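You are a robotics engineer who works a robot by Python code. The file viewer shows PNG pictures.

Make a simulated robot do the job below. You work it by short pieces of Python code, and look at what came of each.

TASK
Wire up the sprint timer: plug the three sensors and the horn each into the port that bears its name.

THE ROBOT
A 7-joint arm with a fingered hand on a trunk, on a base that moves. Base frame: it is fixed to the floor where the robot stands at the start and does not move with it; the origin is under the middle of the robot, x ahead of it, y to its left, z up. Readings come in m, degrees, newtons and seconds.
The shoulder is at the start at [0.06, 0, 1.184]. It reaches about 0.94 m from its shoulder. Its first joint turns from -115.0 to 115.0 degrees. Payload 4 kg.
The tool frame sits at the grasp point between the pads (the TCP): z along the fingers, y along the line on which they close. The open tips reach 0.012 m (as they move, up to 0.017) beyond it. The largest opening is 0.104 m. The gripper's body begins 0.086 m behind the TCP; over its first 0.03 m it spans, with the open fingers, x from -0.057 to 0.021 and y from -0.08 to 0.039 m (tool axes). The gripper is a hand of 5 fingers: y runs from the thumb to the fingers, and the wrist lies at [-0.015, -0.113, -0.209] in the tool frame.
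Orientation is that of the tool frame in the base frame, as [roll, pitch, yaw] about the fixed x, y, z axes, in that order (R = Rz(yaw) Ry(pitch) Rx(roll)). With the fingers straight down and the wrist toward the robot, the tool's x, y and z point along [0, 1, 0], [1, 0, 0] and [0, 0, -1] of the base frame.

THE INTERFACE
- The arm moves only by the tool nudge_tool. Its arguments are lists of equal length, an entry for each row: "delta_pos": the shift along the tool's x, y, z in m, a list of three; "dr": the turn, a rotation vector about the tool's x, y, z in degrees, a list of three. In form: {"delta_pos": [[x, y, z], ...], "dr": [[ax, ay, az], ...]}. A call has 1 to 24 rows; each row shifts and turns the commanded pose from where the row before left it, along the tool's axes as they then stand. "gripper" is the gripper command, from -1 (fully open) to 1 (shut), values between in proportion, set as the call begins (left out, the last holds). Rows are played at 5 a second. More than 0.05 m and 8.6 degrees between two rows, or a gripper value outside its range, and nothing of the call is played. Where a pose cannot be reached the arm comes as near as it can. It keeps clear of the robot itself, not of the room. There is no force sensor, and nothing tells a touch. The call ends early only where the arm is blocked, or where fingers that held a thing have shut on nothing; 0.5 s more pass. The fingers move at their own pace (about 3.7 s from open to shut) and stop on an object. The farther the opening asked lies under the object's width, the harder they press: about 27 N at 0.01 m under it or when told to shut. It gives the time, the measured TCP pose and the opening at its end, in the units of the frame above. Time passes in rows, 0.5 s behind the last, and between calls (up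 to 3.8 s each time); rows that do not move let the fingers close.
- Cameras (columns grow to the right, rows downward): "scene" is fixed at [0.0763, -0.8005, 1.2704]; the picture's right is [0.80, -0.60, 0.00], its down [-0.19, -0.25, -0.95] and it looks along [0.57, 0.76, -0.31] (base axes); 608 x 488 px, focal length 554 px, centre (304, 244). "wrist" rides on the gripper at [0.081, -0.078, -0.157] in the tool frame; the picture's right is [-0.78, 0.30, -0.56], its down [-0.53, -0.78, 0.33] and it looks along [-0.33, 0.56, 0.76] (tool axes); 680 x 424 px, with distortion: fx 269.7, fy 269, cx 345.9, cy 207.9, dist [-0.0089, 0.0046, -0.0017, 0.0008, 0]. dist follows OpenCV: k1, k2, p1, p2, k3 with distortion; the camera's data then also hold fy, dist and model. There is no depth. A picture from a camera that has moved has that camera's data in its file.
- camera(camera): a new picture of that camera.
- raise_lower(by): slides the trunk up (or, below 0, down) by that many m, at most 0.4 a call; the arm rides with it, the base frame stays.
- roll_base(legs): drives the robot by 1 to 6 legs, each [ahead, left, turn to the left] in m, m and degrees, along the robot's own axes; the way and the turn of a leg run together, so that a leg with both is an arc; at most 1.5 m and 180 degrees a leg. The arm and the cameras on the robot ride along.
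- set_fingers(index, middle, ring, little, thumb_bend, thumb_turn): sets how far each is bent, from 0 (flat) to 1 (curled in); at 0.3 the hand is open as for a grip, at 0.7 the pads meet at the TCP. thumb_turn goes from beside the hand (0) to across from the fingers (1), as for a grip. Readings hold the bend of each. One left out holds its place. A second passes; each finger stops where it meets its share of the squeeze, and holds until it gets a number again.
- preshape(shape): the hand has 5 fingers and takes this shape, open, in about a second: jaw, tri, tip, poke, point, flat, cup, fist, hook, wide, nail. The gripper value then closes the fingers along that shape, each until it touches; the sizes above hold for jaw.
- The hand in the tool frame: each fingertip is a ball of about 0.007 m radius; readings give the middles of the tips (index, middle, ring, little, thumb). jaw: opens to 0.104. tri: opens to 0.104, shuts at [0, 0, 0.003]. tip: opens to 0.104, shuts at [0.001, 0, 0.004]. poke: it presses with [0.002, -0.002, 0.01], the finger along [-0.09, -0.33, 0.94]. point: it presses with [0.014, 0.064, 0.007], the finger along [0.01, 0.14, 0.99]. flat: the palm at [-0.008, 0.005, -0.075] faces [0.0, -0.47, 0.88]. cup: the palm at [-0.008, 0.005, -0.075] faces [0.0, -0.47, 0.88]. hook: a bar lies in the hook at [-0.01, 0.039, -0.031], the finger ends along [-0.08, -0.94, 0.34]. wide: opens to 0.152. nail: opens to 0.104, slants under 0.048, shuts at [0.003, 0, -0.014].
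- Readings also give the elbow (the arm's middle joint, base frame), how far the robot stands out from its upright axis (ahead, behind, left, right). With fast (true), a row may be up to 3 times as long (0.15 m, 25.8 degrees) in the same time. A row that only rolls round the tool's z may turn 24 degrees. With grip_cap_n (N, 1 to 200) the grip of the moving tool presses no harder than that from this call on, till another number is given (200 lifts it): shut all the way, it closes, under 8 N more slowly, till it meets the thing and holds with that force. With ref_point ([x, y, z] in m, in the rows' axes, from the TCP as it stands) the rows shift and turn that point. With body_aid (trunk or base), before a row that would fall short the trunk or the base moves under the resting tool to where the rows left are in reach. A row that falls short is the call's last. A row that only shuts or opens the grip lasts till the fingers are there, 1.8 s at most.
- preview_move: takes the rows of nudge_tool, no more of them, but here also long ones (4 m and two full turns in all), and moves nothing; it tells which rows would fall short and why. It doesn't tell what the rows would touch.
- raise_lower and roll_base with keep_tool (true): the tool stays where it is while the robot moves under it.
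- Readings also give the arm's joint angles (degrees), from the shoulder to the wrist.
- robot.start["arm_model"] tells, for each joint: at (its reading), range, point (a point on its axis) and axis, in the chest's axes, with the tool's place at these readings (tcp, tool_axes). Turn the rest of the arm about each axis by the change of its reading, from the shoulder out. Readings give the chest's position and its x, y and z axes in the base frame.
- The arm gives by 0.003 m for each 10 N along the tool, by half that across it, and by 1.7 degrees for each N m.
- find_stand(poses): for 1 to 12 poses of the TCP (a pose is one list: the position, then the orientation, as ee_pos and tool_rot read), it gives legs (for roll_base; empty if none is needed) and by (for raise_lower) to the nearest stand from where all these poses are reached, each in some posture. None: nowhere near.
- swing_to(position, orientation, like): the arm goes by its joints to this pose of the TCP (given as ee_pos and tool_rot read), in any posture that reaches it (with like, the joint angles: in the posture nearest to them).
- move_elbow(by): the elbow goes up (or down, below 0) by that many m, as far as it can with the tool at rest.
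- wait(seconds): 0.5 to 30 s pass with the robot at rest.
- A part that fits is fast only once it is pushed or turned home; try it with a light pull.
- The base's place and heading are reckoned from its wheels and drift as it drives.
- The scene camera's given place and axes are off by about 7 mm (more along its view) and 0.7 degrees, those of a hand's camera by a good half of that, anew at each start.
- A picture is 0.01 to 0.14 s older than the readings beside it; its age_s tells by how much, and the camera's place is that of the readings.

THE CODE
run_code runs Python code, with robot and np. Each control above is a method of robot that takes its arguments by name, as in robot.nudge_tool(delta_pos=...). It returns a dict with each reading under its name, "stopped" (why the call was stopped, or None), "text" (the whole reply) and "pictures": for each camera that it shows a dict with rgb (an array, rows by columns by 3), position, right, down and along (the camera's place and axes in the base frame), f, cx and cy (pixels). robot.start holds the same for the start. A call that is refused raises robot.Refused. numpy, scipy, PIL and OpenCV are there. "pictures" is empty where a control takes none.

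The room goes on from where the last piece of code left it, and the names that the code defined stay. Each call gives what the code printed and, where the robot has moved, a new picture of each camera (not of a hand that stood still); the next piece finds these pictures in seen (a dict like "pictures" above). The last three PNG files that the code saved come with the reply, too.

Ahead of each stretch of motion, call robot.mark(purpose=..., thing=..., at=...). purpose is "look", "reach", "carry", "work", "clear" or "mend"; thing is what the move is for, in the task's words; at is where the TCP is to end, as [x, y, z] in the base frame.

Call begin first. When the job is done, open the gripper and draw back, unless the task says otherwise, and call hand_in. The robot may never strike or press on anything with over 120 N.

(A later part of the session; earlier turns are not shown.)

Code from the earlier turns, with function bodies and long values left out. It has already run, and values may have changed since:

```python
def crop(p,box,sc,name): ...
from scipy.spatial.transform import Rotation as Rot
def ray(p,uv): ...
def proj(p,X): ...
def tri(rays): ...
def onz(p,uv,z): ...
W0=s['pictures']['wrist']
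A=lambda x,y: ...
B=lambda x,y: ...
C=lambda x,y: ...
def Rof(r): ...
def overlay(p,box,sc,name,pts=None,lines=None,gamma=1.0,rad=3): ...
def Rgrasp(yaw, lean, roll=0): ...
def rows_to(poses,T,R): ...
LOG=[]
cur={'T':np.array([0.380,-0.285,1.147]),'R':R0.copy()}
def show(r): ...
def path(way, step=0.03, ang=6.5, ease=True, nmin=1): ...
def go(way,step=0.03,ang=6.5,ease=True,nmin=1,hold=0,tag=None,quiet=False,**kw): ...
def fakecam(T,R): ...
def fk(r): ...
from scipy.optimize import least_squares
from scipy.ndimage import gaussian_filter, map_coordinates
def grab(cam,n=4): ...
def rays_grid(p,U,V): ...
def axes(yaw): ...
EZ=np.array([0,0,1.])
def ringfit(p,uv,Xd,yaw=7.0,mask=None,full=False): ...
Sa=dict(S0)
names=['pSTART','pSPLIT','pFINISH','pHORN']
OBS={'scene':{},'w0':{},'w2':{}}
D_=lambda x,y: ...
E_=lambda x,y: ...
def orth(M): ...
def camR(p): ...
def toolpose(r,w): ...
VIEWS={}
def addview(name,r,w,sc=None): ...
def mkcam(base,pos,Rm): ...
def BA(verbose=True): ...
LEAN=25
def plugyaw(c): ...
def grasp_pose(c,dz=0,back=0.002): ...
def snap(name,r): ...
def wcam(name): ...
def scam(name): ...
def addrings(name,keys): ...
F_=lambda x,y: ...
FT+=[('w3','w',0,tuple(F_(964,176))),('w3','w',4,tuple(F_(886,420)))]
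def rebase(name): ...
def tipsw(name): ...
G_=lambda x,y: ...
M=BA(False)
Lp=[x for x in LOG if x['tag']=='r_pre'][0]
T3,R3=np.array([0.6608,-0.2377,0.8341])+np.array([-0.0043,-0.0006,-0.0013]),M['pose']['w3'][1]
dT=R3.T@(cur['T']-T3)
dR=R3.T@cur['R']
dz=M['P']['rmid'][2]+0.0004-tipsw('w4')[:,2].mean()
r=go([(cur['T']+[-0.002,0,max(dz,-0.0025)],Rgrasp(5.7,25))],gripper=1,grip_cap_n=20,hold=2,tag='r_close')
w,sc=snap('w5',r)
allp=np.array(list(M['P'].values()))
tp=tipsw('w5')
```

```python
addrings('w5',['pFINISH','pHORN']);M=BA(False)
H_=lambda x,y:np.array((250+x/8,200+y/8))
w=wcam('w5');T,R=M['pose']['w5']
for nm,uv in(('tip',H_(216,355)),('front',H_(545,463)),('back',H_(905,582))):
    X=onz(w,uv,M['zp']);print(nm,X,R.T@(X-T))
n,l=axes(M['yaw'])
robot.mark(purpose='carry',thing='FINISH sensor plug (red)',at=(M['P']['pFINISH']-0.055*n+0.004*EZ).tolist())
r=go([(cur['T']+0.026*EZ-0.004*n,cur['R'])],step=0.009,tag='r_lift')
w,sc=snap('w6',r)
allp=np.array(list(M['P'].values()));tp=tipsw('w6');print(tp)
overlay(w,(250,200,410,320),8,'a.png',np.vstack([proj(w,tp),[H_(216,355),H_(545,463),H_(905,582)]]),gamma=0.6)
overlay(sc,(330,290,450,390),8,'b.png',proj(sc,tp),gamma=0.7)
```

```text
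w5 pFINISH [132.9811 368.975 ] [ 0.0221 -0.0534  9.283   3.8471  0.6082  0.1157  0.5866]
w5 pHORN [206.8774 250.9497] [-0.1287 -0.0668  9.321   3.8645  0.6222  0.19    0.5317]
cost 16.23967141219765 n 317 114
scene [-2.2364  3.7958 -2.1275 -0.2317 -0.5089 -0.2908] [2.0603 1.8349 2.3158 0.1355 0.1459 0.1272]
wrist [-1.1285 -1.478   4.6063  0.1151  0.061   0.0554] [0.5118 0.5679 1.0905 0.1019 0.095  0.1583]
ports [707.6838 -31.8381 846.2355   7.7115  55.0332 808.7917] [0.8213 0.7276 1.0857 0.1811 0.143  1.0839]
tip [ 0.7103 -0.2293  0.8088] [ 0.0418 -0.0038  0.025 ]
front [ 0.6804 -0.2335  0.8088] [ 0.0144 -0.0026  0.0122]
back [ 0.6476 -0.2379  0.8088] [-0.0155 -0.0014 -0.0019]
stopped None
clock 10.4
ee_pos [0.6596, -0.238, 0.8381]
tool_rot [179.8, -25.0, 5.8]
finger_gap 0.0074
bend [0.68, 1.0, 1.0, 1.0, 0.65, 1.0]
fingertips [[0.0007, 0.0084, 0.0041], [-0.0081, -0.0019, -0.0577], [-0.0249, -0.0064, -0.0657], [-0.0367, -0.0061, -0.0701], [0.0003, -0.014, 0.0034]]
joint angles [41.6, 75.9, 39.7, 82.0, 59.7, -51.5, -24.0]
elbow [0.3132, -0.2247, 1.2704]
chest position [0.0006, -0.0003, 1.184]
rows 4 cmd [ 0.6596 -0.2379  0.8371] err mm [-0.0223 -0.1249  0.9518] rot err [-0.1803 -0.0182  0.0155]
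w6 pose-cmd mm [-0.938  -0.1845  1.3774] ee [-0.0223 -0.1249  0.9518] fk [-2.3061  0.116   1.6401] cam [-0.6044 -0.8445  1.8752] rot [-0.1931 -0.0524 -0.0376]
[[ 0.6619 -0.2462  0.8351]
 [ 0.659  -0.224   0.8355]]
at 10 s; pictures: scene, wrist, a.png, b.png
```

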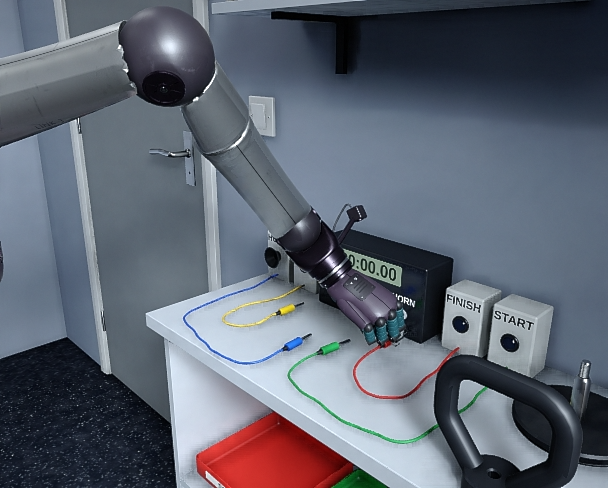

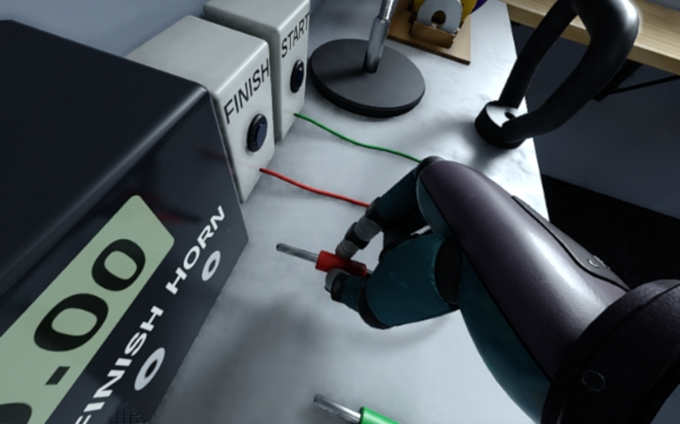

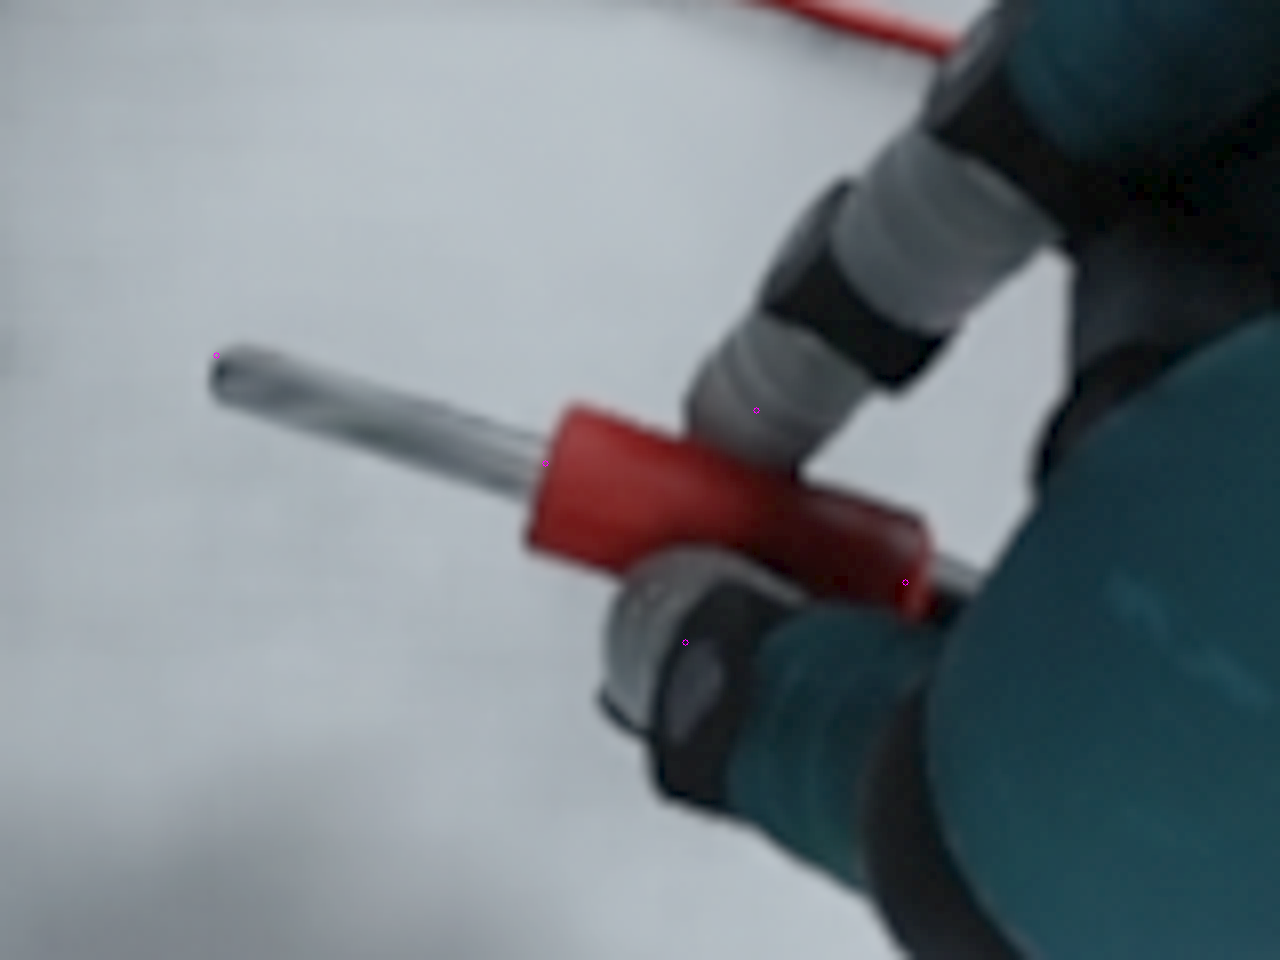

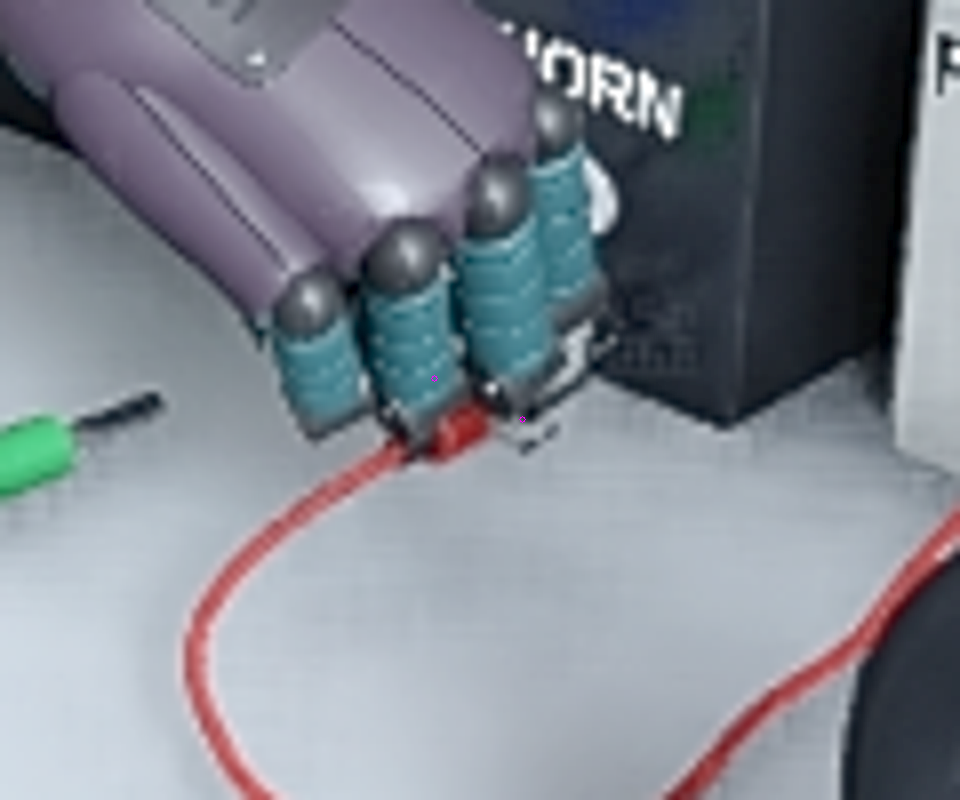

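```python
def toolcam(): return mkcam(W0,M['ct'],M['cr'])
UPT=Rgrasp(0,LEAN).T@EZ   # world up at the grasp, in tool axes
def onplane_tool(uv,X0,nrm=UPT):
    o,d=ray(toolcam(),uv);return o+d*((X0-o)@nrm)/(d@nrm)
X0=np.array([0.0144,-0.0026,0.0122])
tip_t=onplane_tool(H_(208,368),X0);front_t=onplane_tool(H_(547,475),X0);back_t=onplane_tool(H_(912,587),X0)
print(tip_t,front_t,back_t)
ax_t=(tip_t-back_t)/np.linalg.norm(tip_t-back_t)
def align(Rnom,ax_t,n):
    a=Rnom@ax_t;c=np.cross(a,n);return Rot.from_rotvec(c/np.linalg.norm(c)*np.arcsin(np.linalg.norm(c))).as_matrix()@Rnom
def ins_pose(port,d,tip_t,ax_t,roll=-16):
    n,l=axes(M['yaw']);R=align(Rgrasp(M['yaw'],LEAN,roll),ax_t,n);return M['P'][port]+d*n-R@tip_t,R
BIAS=np.array([-0.001,-0.0003,0.001])   # true minus commanded
Tg,Rg=ins_pose('pFINISH',-0.012,tip_t,ax_t);print(Tg,Rot.from_matrix(Rg).as_euler('xyz',degrees=True))
dp,dr=rows_to([(Tg,Rg),(Tg+0.045*n,Rg)],cur['T'],cur['R']);pv=robot.preview_move(delta_pos=dp,dr=dr)['text'];print(pv)
assert pv.startswith('every row')
r=go([(Tg-BIAS,Rg)],step=0.018,ang=4,hold=1,tag='r_carry')
w,sc=snap('w7',r)
def cropat(p,X,hw,hh,scl,name,pts=None,gamma=0.6,lines=None):
    u,v=proj(p,X)[0].round().astype(int);box=(u-hw,v-hh,u+hw,v+hh);overlay(p,box,scl,name,None if pts is None else proj(p,pts),gamma=gamma,lines=lines);print(name,box,scl)
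    return lambda x,y:np.array((box[0]+x/scl,box[1]+y/scl))
T,R=VIEWS['w7']['T'],VIEWS['w7']['R']
pp=np.array([T+R@tip_t,T+R@front_t,T+R@back_t,M['P']['pFINISH']])
A_=cropat(w,pp[0],90,55,7,'a.png',pp);B_=cropat(sc,pp[1],35,28,16,'b.png',pp)
```

```text
[ 0.0419 -0.0052  0.025 ] [ 0.0139 -0.0036  0.012 ] [-0.0162 -0.0016 -0.0021]
[ 0.6624 -0.1501  0.8517] [162.3452 -24.8473  11.9979]
every row is in reach
fingertips at the last pose, as now bent (base frame): [[0.71, -0.152, 0.851], [0.672, -0.131, 0.898], [0.654, -0.128, 0.896], [0.641, -0.13, 0.897], [0.707, -0.131, 0.846]]
stopped None
clock 12.8
ee_pos [0.6642, -0.1493, 0.8499]
tool_rot [162.6, -24.6, 11.9]
finger_gap 0.006
bend [0.67, 1.0, 1.0, 1.0, 0.66, 1.0]
fingertips [[0.0011, 0.0085, 0.004], [-0.0101, -0.0027, -0.0586], [-0.0251, -0.0044, -0.0654], [-0.0371, -0.0047, -0.0705], [0.0012, -0.0137, 0.0031]]
joint angles [26.1, 78.1, 37.9, 83.8, 55.5, -73.7, -13.3]
elbow [0.3673, -0.15, 1.2568]
chest position [0.0014, 0.0016, 1.1835]
rows 7 cmd [ 0.6634 -0.1498  0.8507] err mm [ 0.7966  0.4572 -0.796 ] rot err [0.1752 0.2899 0.0087]
w7 pose-cmd mm [ 0.1322  0.7929 -0.7467] ee [ 0.7966  0.4572 -0.796 ] fk [-0.4888  1.7062 -0.8863] cam [-0.276  -0.0501 -0.3913] rot [0.1586 0.2134 0.0804]
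a.png (np.int64(186), np.int64(191), np.int64(366), np.int64(301)) 7
b.png (np.int64(327), np.int64(284), np.int64(397), np.int64(340)) 16
at 13 s; pictures: scene, wrist, a.png, b.png
```

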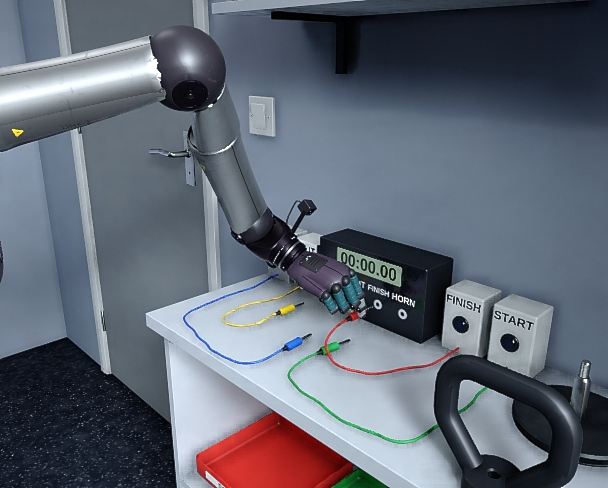

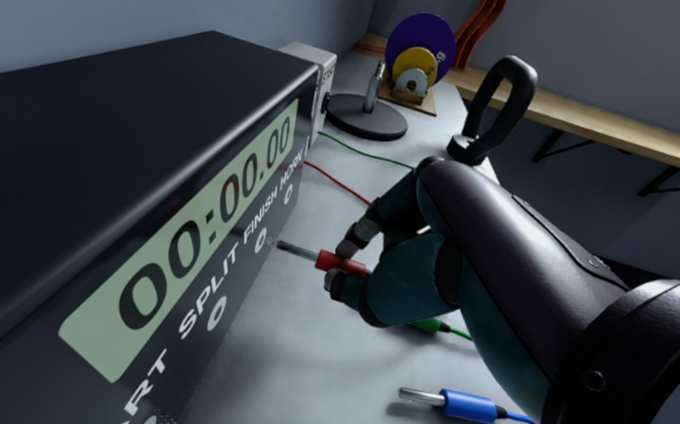

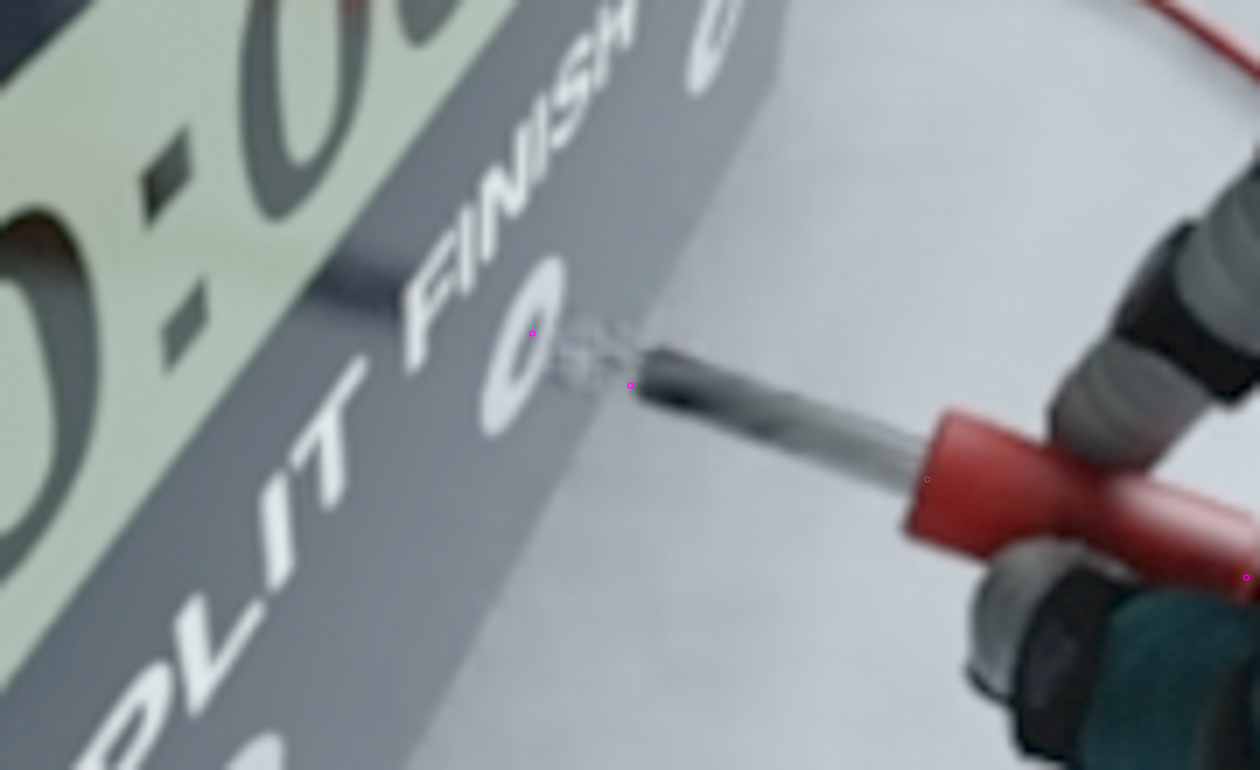

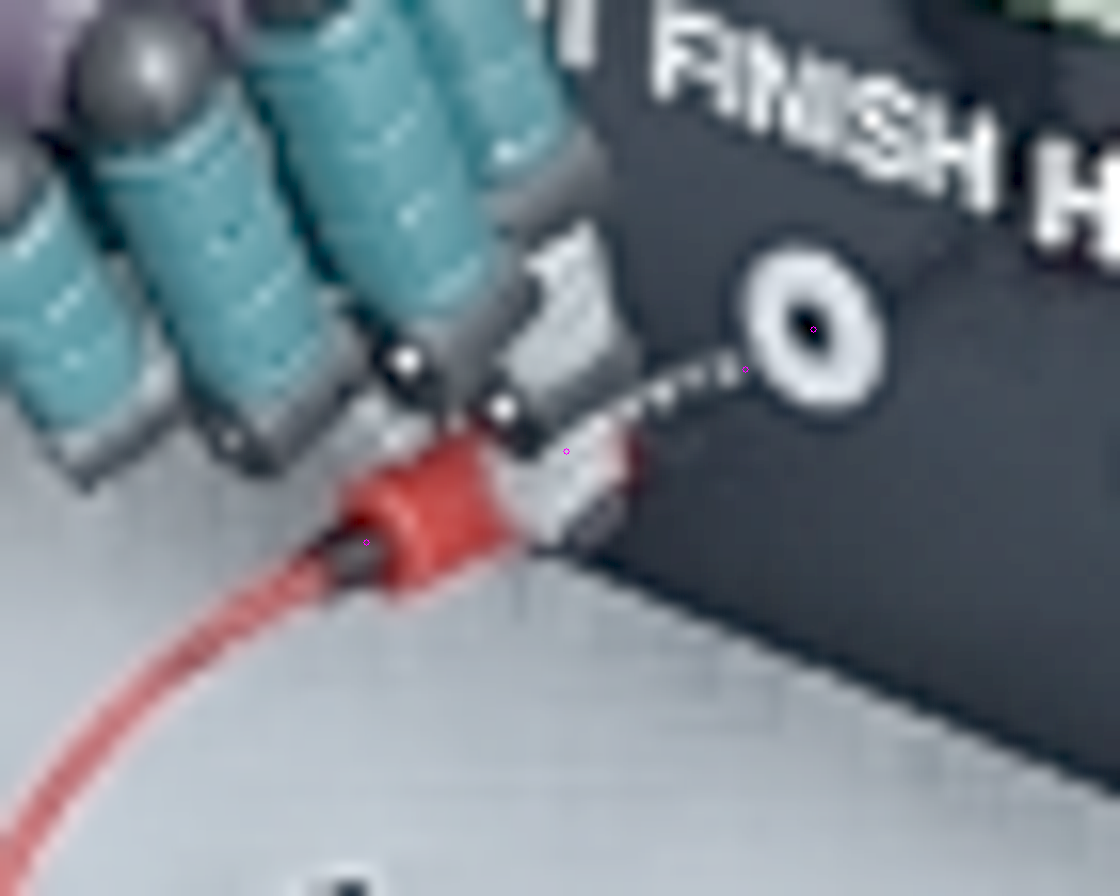

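```python
r=go([(cur['T']+0.007*n,cur['R'])],step=0.004,hold=2,tag='r_near')
w,sc=snap('w8',r)
addrings('w8',['pSPLIT','pHORN'])
T,R=VIEWS['w8']['T'],VIEWS['w8']['R']
pp=np.array([T+R@tip_t,T+R@front_t,T+R@back_t,M['P']['pFINISH']])
A_=cropat(w,pp[1],70,45,9,'a.png',pp);B_=cropat(sc,pp[1],35,28,16,'b.png',pp)
```

```text
stopped None
clock 13.7
ee_pos [0.6699, -0.1493, 0.85]
tool_rot [162.6, -24.6, 11.9]
finger_gap 0.0059
bend [0.67, 1.0, 1.0, 1.0, 0.66, 1.0]
fingertips [[0.0011, 0.0085, 0.004], [-0.0101, -0.0027, -0.0586], [-0.0251, -0.0044, -0.0654], [-0.0371, -0.0047, -0.0705], [0.0012, -0.0137, 0.0031]]
joint angles [25.7, 78.4, 38.0, 82.5, 55.9, -73.5, -14.1]
elbow [0.373, -0.1464, 1.2548]
chest position [0.0014, 0.0016, 1.1835]
rows 4 cmd [ 0.6703 -0.1488  0.8507] err mm [-0.44   -0.4821 -0.696 ] rot err [0.1752 0.2899 0.0087]
w8 pose-cmd mm [-1.1646  0.2499 -0.3261] ee [-0.44   -0.4821 -0.696 ] fk [-1.9583  0.8968 -0.4045] cam [-1.4061  0.7648  0.6437] rot [0.1424 0.2144 0.0381]
w8 pSPLIT [227.934  315.7929] [0.8193 0.1729 9.2267 3.8282 0.6716 0.3018 0.4012]
w8 pHORN [294.9592 196.2055] [1.1877 0.0454 9.1091 3.9731 0.7034 0.4213 0.3724]
a.png (np.int64(248), np.int64(214), np.int64(388), np.int64(304)) 9
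b.png (np.int64(330), np.int64(283), np.int64(400), np.int64(339)) 16
at 14 s; pictures: scene, wrist, a.png, b.png
```

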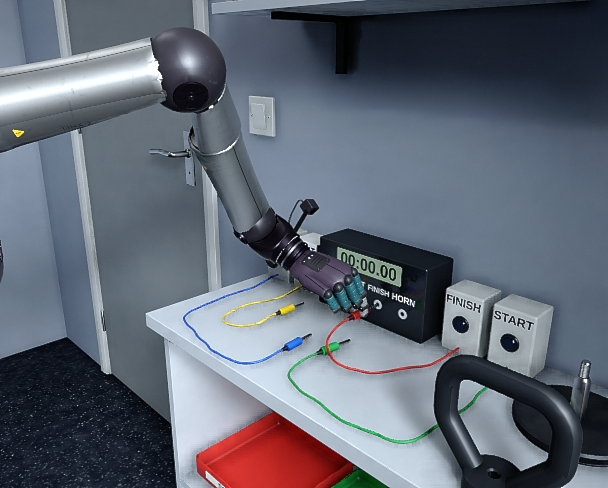

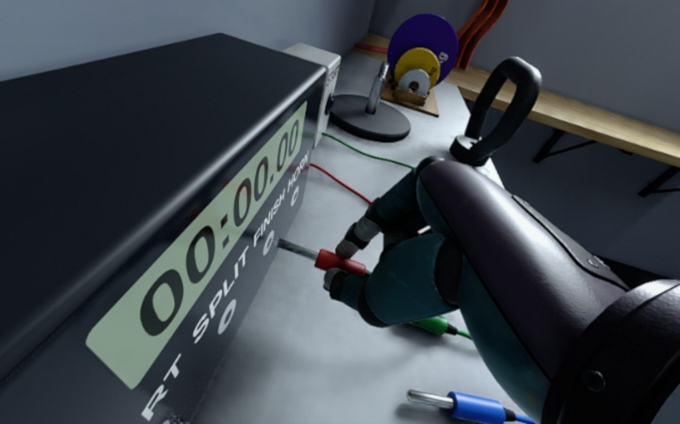

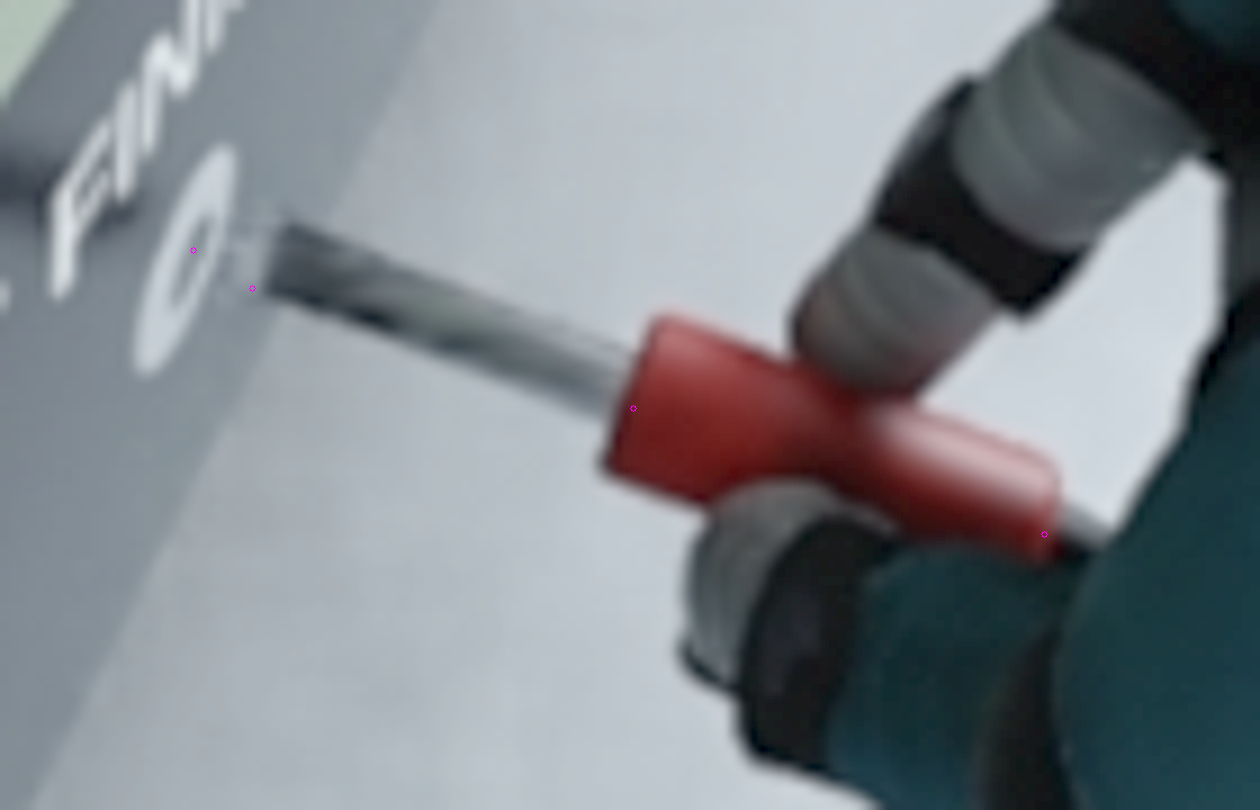

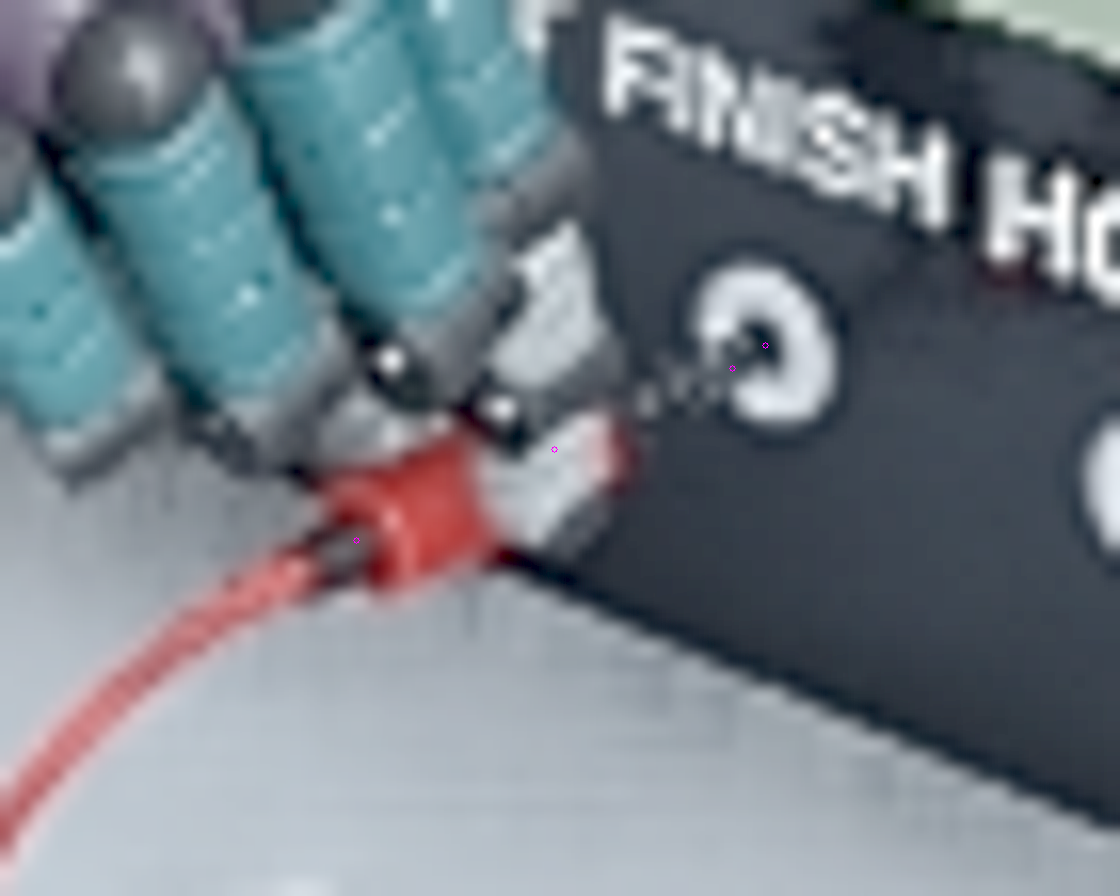

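```python
addrings('w7',['pSPLIT','pFINISH','pHORN']);addrings('w8',['pFINISH']);M=BA(False)
def inhand(name,wtip,wback,spin,sback):
    w=wcam(name);sc=scam(name);T,R=M['pose'].get(name,(VIEWS[name]['T'],VIEWS[name]['R']))
    o,d1=ray(sc,spin);_,d2=ray(sc,sback);nr=np.cross(d1,d2)
    out=[]
    for uv in (wtip,wback):
        ow,d=ray(w,uv);out.append(ow+d*((o-ow)@nr)/(d@nr))
    return [R.T@(X-T) for X in out]
def report(name,port,tip_t,ax_t):
    T,R=M['pose'].get(name,(VIEWS[name]['T'],VIEWS[name]['R']));n,l=axes(M['yaw']);e=T+R@tip_t-M['P'][port];a=R@ax_t
    print('tip-port (in,left,up) mm',1000*np.array([e@n,e@l,e[2]]),'axis left,up deg',np.degrees([a@l,a[2]]))
unit=lambda v:v/np.linalg.norm(v)
t1,b1=inhand('w8',A_(262,253),A_(1042,532),B_(715,378),B_(362,542));print(t1,b1,np.linalg.norm(t1-b1));report('w8','pFINISH',t1,unit(t1-b1))
t2=onplane_tool(A_(262,253),X0);b2=onplane_tool(A_(1042,532),X0);print(t2,b2,np.linalg.norm(t2-b2));report('w8','pFINISH',t2,unit(t2-b2))
print(M['pose']['w8'][0]-cur['T'],Rot.from_matrix(M['pose']['w8'][1]@cur['R'].T).as_rotvec(degrees=True))
def ringshade(name,port,ref):
    # how much of the ring the pin hides, by angle round the ring (scene camera)
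    sc=scam(name);n,l=axes(M['yaw']);th=np.radians(np.arange(0,360,10))
    uv=proj(sc,M['P'][port]+0.0066*(np.cos(th)[:,None]*l+np.sin(th)[:,None]*EZ))-0.5
    a=map_coordinates(sc['f32'].mean(2),uv.T[::-1],order=1);b=map_coordinates(ref['f32'].mean(2),uv.T[::-1],order=1)
    q=a/b;q=np.clip(1-q/np.median(q),0,1);q[q<0.12]=0
    ang=np.angle((q*np.exp(1j*th)).sum());print(q.round(1),np.degrees(ang))
    return proj(sc,M['P'][port]+0.0064*(np.cos(ang)*l+np.sin(ang)*EZ))[0]
sp=ringshade('w8','pFINISH',Sa);print(sp,B_(715,378))
t1,b1=inhand('w8',A_(262,253),A_(1042,532),sp,B_(362,542));print(t1,b1,np.linalg.norm(t1-b1));report('w8','pFINISH',t1,unit(t1-b1))
```

```text
w7 pSPLIT [217.7079 312.7127] [ 1.2892 -0.1893  9.2075  3.8698  0.6274  0.2826  0.4255]
w7 pFINISH [261.0095 240.3183] [ 1.4843 -0.3047  9.2536  3.9733  0.6784  0.3474  0.4069]
w7 pHORN [288.5585 194.1931] [ 1.7946 -0.2378  9.2514  3.9663  0.7228  0.3895  0.3948]
w8 pFINISH [268.8671 242.7743] [1.0101 0.0558 9.1943 3.8981 0.6876 0.3758 0.3442]
cost 18.71227962404042 n 347 132
scene [-2.1421  3.29   -3.4649 -0.3098 -0.517  -0.2748] [1.9329 1.7824 2.1408 0.1247 0.1315 0.1192]
wrist [-1.2625 -1.2265  5.2813  0.1424  0.0616  0.0012] [0.462  0.526  0.9985 0.0905 0.0819 0.125 ]
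ports [707.7964 -31.6599 844.9863   7.7558  55.1266 807.6706] [0.6166 0.7009 0.8291 0.1317 0.1199 0.8822]
[ 0.0422 -0.0022  0.0254] [-0.0167 -0.0009 -0.0007] 0.06444467576119202
tip-port (in,left,up) mm [-5.041  -2.2754  0.4998] axis left,up deg [-1.6839  1.3924]
[ 0.0423 -0.0023  0.0252] [-0.0159 -0.0015 -0.0019] 0.06417629478651705
tip-port (in,left,up) mm [-5.0892 -2.1132  0.704 ] axis left,up deg [-2.3918  0.4876]
[-0.0012  0.0003 -0.0002] [0.1383 0.2114 0.0441]
[0.  0.  0.  0.  0.  0.  0.  0.  0.  0.  0.  0.  0.  0.  0.  0.  0.  0.  0.  0.  0.  0.  0.  0.  0.  0.  0.  0.  0.  0.2 0.5 0.7 0.8 0.7 0.6 0.3] -38.94003019873975
[375.6013 305.7552] [374.6875 306.625 ]
[ 0.0424 -0.0025  0.0247] [-0.0167 -0.0009 -0.0007] 0.06430928771401259
tip-port (in,left,up) mm [-5.1814 -1.8029  1.0946] axis left,up deg [-1.2668  1.9248]
at 14 s; pictures: none, as the robot has not moved
```

```python
def corrected(tip_t,din,dl,dz,dyaw=0,dpitch=0):
    # commanded pose after shifting the tip (mm) and turning about it (deg; left, up positive)
    n,l=axes(M['yaw']);X=cur['T']+cur['R']@tip_t+(din*n+dl*l+dz*EZ)/1000
    R=Rot.from_rotvec(np.radians(dyaw*EZ-dpitch*l)).as_matrix()@cur['R'];return X-R@tip_t,R
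tip_t=(t1+t2)/2;back_t=(b1+b2)/2;ax_t=unit(tip_t-back_t);n,l=axes(M['yaw'])
robot.mark(purpose='work',thing='FINISH sensor plug into the FINISH port',at=(cur['T']+0.036*n).tolist())
Ta,Ra=corrected(tip_t,2,2.0,-0.8,1.5,-1.0)
r=go([(Ta,Ra),(Ta+0.008*n,Ra)],step=0.002,hold=1,tag='r_enter')
def look(name,r,port,rings):
    global M,A_,B_
    w,sc=snap(name,r);addrings(name,rings);M=BA(False) if len(VIEWS)<11 else refine(name)
    w,sc=wcam(name),scam(name);T,R=M['pose'][name]
    pp=np.array([T+R@tip_t,T+R@(tip_t-0.0305*ax_t),T+R@back_t,M['P'][port]])
    report(name,port,tip_t,ax_t)
    A_=cropat(w,pp[1],70,45,9,'a.png',pp);B_=cropat(sc,pp[1],35,28,16,'b.png',pp)
def refine(name):
    T0_,R0_=VIEWS[name]['T'],VIEWS[name]['R'];ks=list(OBS[name])
    def ps(x): return T0_+x[:3]/1000,Rot.from_rotvec(np.radians(x[3:])).as_matrix()@R0_
    def res(x):
        T,R=ps(x);c=mkcam(W0,T+R@M['ct'],R@M['cr'])
        e=[(proj(c,M['P'][k])[0]-OBS[name][k])/(0.15 if k in names else 0.8) for k in ks]
        return np.concatenate(e+[x[:3]/0.5,x[3:]/0.06])
    f=least_squares(res,np.zeros(6));M['pose'][name]=ps(f.x);print('refine',f.x,f.cost);return M
look('w9',r,'pFINISH',['pSPLIT','pHORN'])
```

```text
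stopped None
clock 15.4
ee_pos [0.68, -0.1465, 0.8506]
tool_rot [162.6, -23.8, 13.5]
finger_gap 0.0059
bend [0.67, 1.0, 1.0, 1.0, 0.66, 1.0]
fingertips [[0.0011, 0.0085, 0.004], [-0.0101, -0.0027, -0.0586], [-0.0251, -0.0044, -0.0654], [-0.0371, -0.0047, -0.0705], [0.0018, -0.0134, 0.0028]]
joint angles [25.0, 78.5, 37.9, 80.8, 56.1, -72.2, -16.5]
elbow [0.3685, -0.1449, 1.2564]
chest position [0.0015, 0.0016, 1.1835]
rows 8 cmd [ 0.6802 -0.1467  0.8508] err mm [-0.2098  0.2484 -0.1502] rot err [0.1301 0.0838 0.1058]
w9 pose-cmd mm [-0.8265  0.853   0.3487] ee [-0.2098  0.2484 -0.1502] fk [-1.5287  2.01    0.7458] cam [-0.985   0.1888  0.7765] rot [ 0.062  -0.0021  0.1138]
w9 pSPLIT [245.6539 315.4953] [0.3536 1.9539 9.3313 3.517  0.9278 0.3008 0.3119]
w9 pHORN [308.6924 198.6503] [3.0787 2.7101 9.0632 4.0606 0.8318 0.4246 0.3607]
cost 20.281398651964736 n 357 138
scene [-2.3105  3.4863 -3.3534 -0.2919 -0.502  -0.2871] [1.9164 1.7774 2.1109 0.1232 0.1296 0.1183]
wrist [-1.3932 -1.2445  5.063   0.1582  0.0962  0.0113] [0.4538 0.5179 0.9848 0.0884 0.0794 0.1193]
ports [707.9519 -31.6739 845.1241   7.747   55.1186 807.786 ] [0.5847 0.6962 0.7854 0.1234 0.1162 0.8499]
tip-port (in,left,up) mm [4.8022 1.0255 0.8754] axis left,up deg [-0.26    0.4158]
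a.png (np.int64(248), np.int64(212), np.int64(388), np.int64(302)) 9
b.png (np.int64(333), np.int64(280), np.int64(403), np.int64(336)) 16
at 15 s; pictures: scene, wrist, a.png, b.png
```

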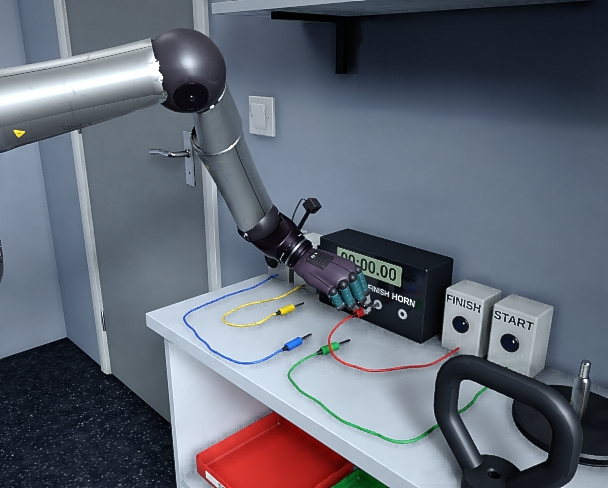

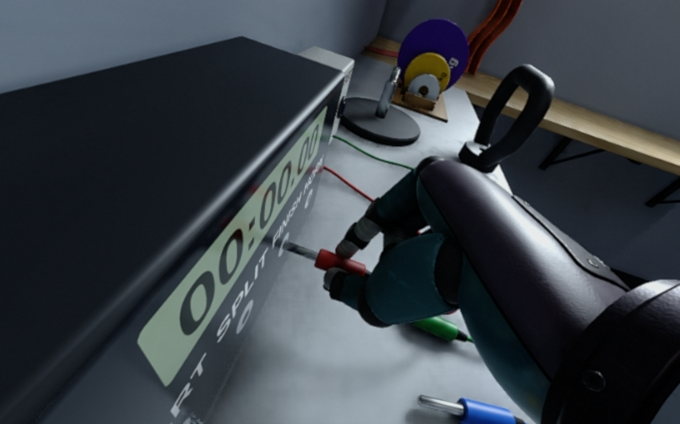

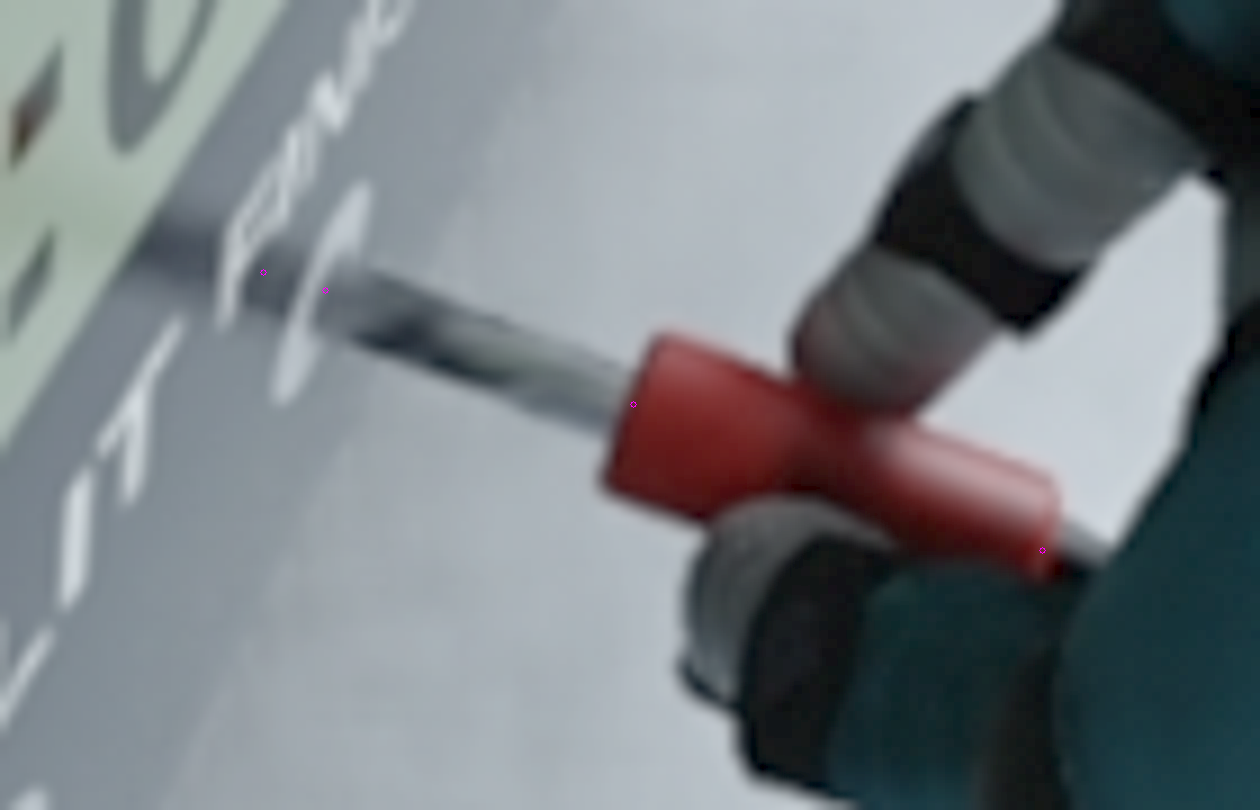

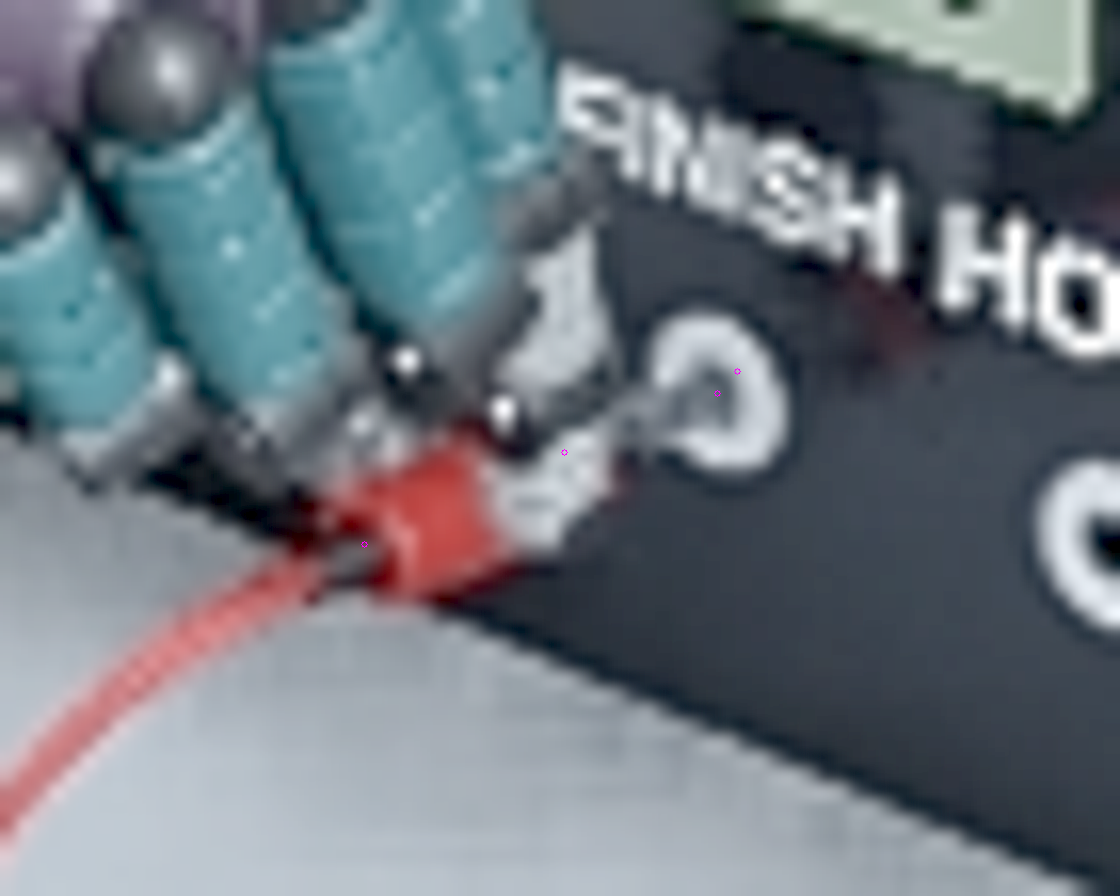

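```python
r=go([corrected(tip_t,28,-0.5,-0.5)],step=0.004,hold=1,tag='r_push')
def look(name,r,port,rings=()):
    global M,A_,B_
    w,sc=snap(name,r);addrings(name,rings);M=refine(name)
    w,sc=wcam(name),scam(name);T,R=M['pose'][name]
    pp=np.array([T+R@tip_t,T+R@(tip_t-0.0305*ax_t),T+R@back_t,M['P'][port]])
    report(name,port,tip_t,ax_t)
    A_=cropat(w,pp[1],70,45,9,'a.png',pp);B_=cropat(sc,pp[1],35,28,16,'b.png',np.vstack([pp,[M['P'][k] for k in names]]))
    if not len(rings): 
        EXTRA[name]=VIEWS[name]
EXTRA={}
look('w10',r,'pFINISH')
```

```text
stopped None
clock 17.8
ee_pos [0.7049, -0.144, 0.8514]
tool_rot [162.5, -23.7, 13.3]
finger_gap 0.0057
bend [0.69, 1.0, 1.0, 1.0, 0.66, 1.0]
fingertips [[0.0018, 0.0078, 0.0043], [-0.0101, -0.0027, -0.0586], [-0.0251, -0.0044, -0.0654], [-0.0371, -0.0047, -0.0705], [-0.0009, -0.0132, 0.0028]]
joint angles [22.9, 80.4, 38.2, 74.2, 58.0, -70.9, -20.6]
elbow [0.3764, -0.1358, 1.2403]
chest position [0.0005, 0.0005, 1.1831]
rows 10 cmd [ 0.708  -0.1435  0.8503] err mm [-3.1216 -0.5306  1.1498] rot err [ 0.0182  0.1597 -0.1346]
w10 pose-cmd mm [-3.7485 -0.5175  0.7936] ee [-3.1216 -0.5306  1.1498] fk [-4.8538 -0.3012  0.2833] cam [-3.2247 -0.8667  0.8853] rot [ 0.0033  0.1858 -0.1381]
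refine [0. 0. 0. 0. 0. 0.] 0.0
tip-port (in,left,up) mm [30.1066 -1.0406  0.4413] axis left,up deg [-0.4992  0.2197]
a.png (np.int64(248), np.int64(212), np.int64(388), np.int64(302)) 9
b.png (np.int64(343), np.int64(277), np.int64(413), np.int64(333)) 16
at 18 s; pictures: scene, wrist, a.png, b.png
```

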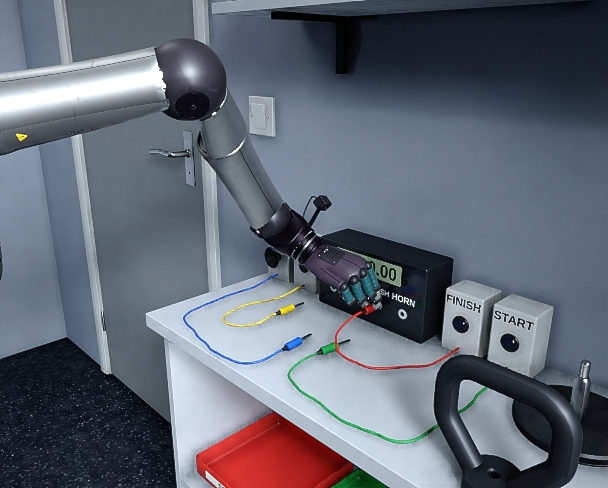

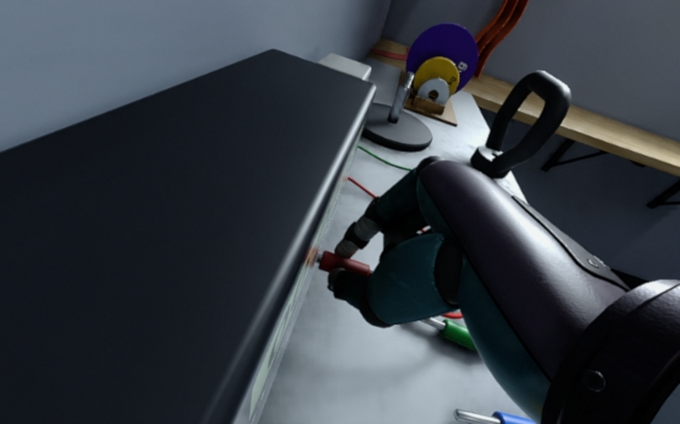

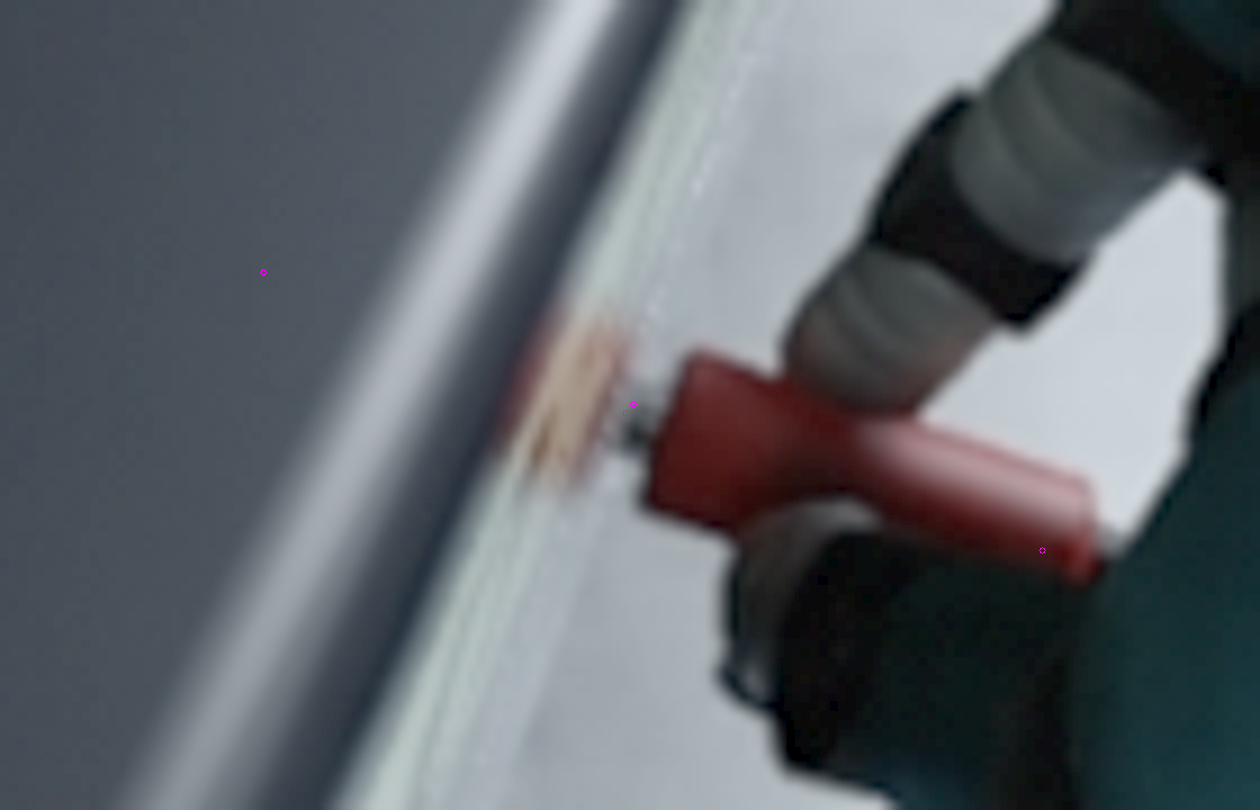

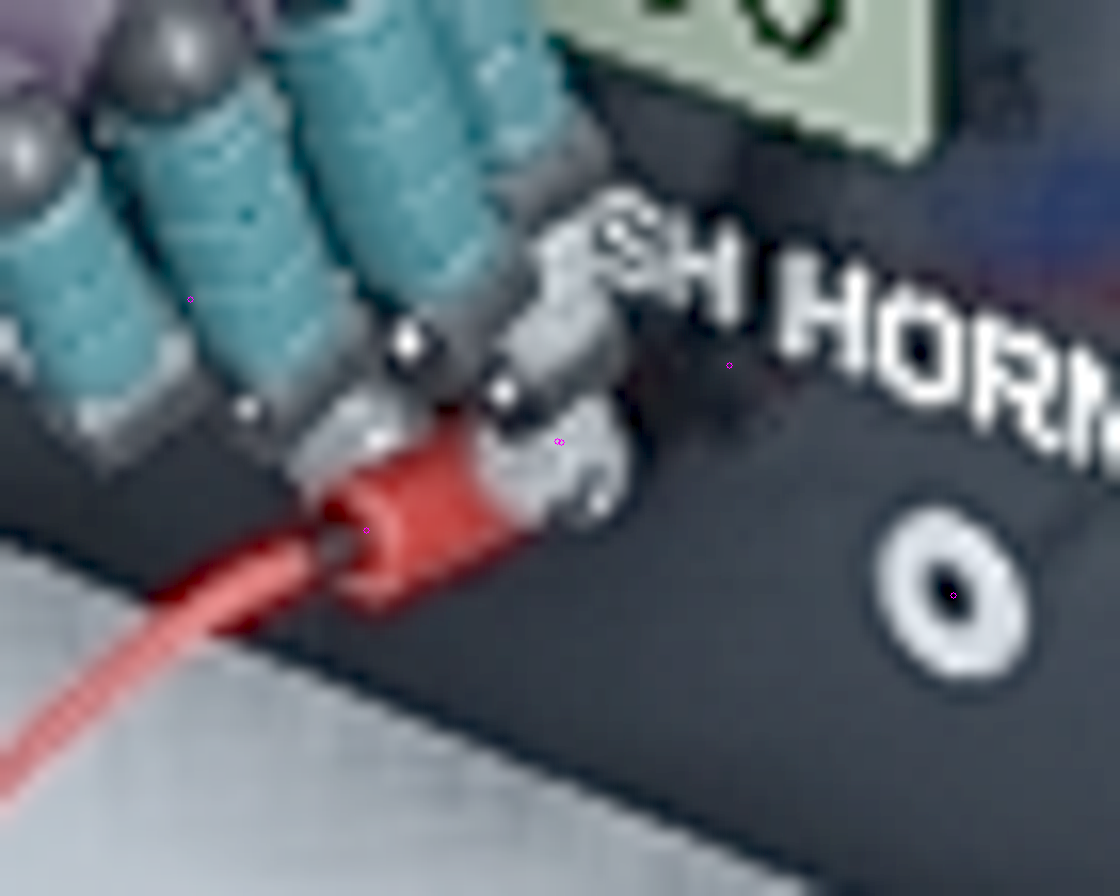

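```python
r=go([corrected(tip_t,4.5,0.5,0)],step=0.0015,hold=1,grip_cap_n=30,tag='r_push2')
look('w11',r,'pFINISH')
```

```text
stopped None
clock 19.1
ee_pos [0.7079, -0.1441, 0.8514]
tool_rot [162.6, -23.6, 13.3]
finger_gap 0.0048
bend [0.69, 1.0, 1.0, 1.0, 0.66, 1.0]
fingertips [[0.0012, 0.0078, 0.0042], [-0.0101, -0.0027, -0.0586], [-0.0251, -0.0044, -0.0654], [-0.0371, -0.0047, -0.0705], [-0.001, -0.0118, 0.0016]]
joint angles [22.5, 80.7, 38.3, 73.2, 58.3, -70.7, -21.2]
elbow [0.3794, -0.135, 1.2395]
chest position [-0.0005, 0.0005, 1.1833]
rows 6 cmd [ 0.7124 -0.1424  0.8503] err mm [-4.5132 -1.7326  1.1498] rot err [ 0.0841  0.2781 -0.0945]
w11 pose-cmd mm [-5.188  -0.9801  0.9354] ee [-4.5132 -1.7326  1.1498] fk [-6.0966  0.2483  0.7532] cam [-5.1161 -1.4369  0.7722] rot [ 0.0533  0.2443 -0.1142]
refine [0. 0. 0. 0. 0. 0.] 0.0
tip-port (in,left,up) mm [33.1132 -0.7791  0.539 ] axis left,up deg [-0.4756  0.168 ]
a.png (np.int64(248), np.int64(212), np.int64(388), np.int64(302)) 9
b.png (np.int64(344), np.int64(276), np.int64(414), np.int64(332)) 16
at 19 s; pictures: scene, wrist, a.png, b.png
```

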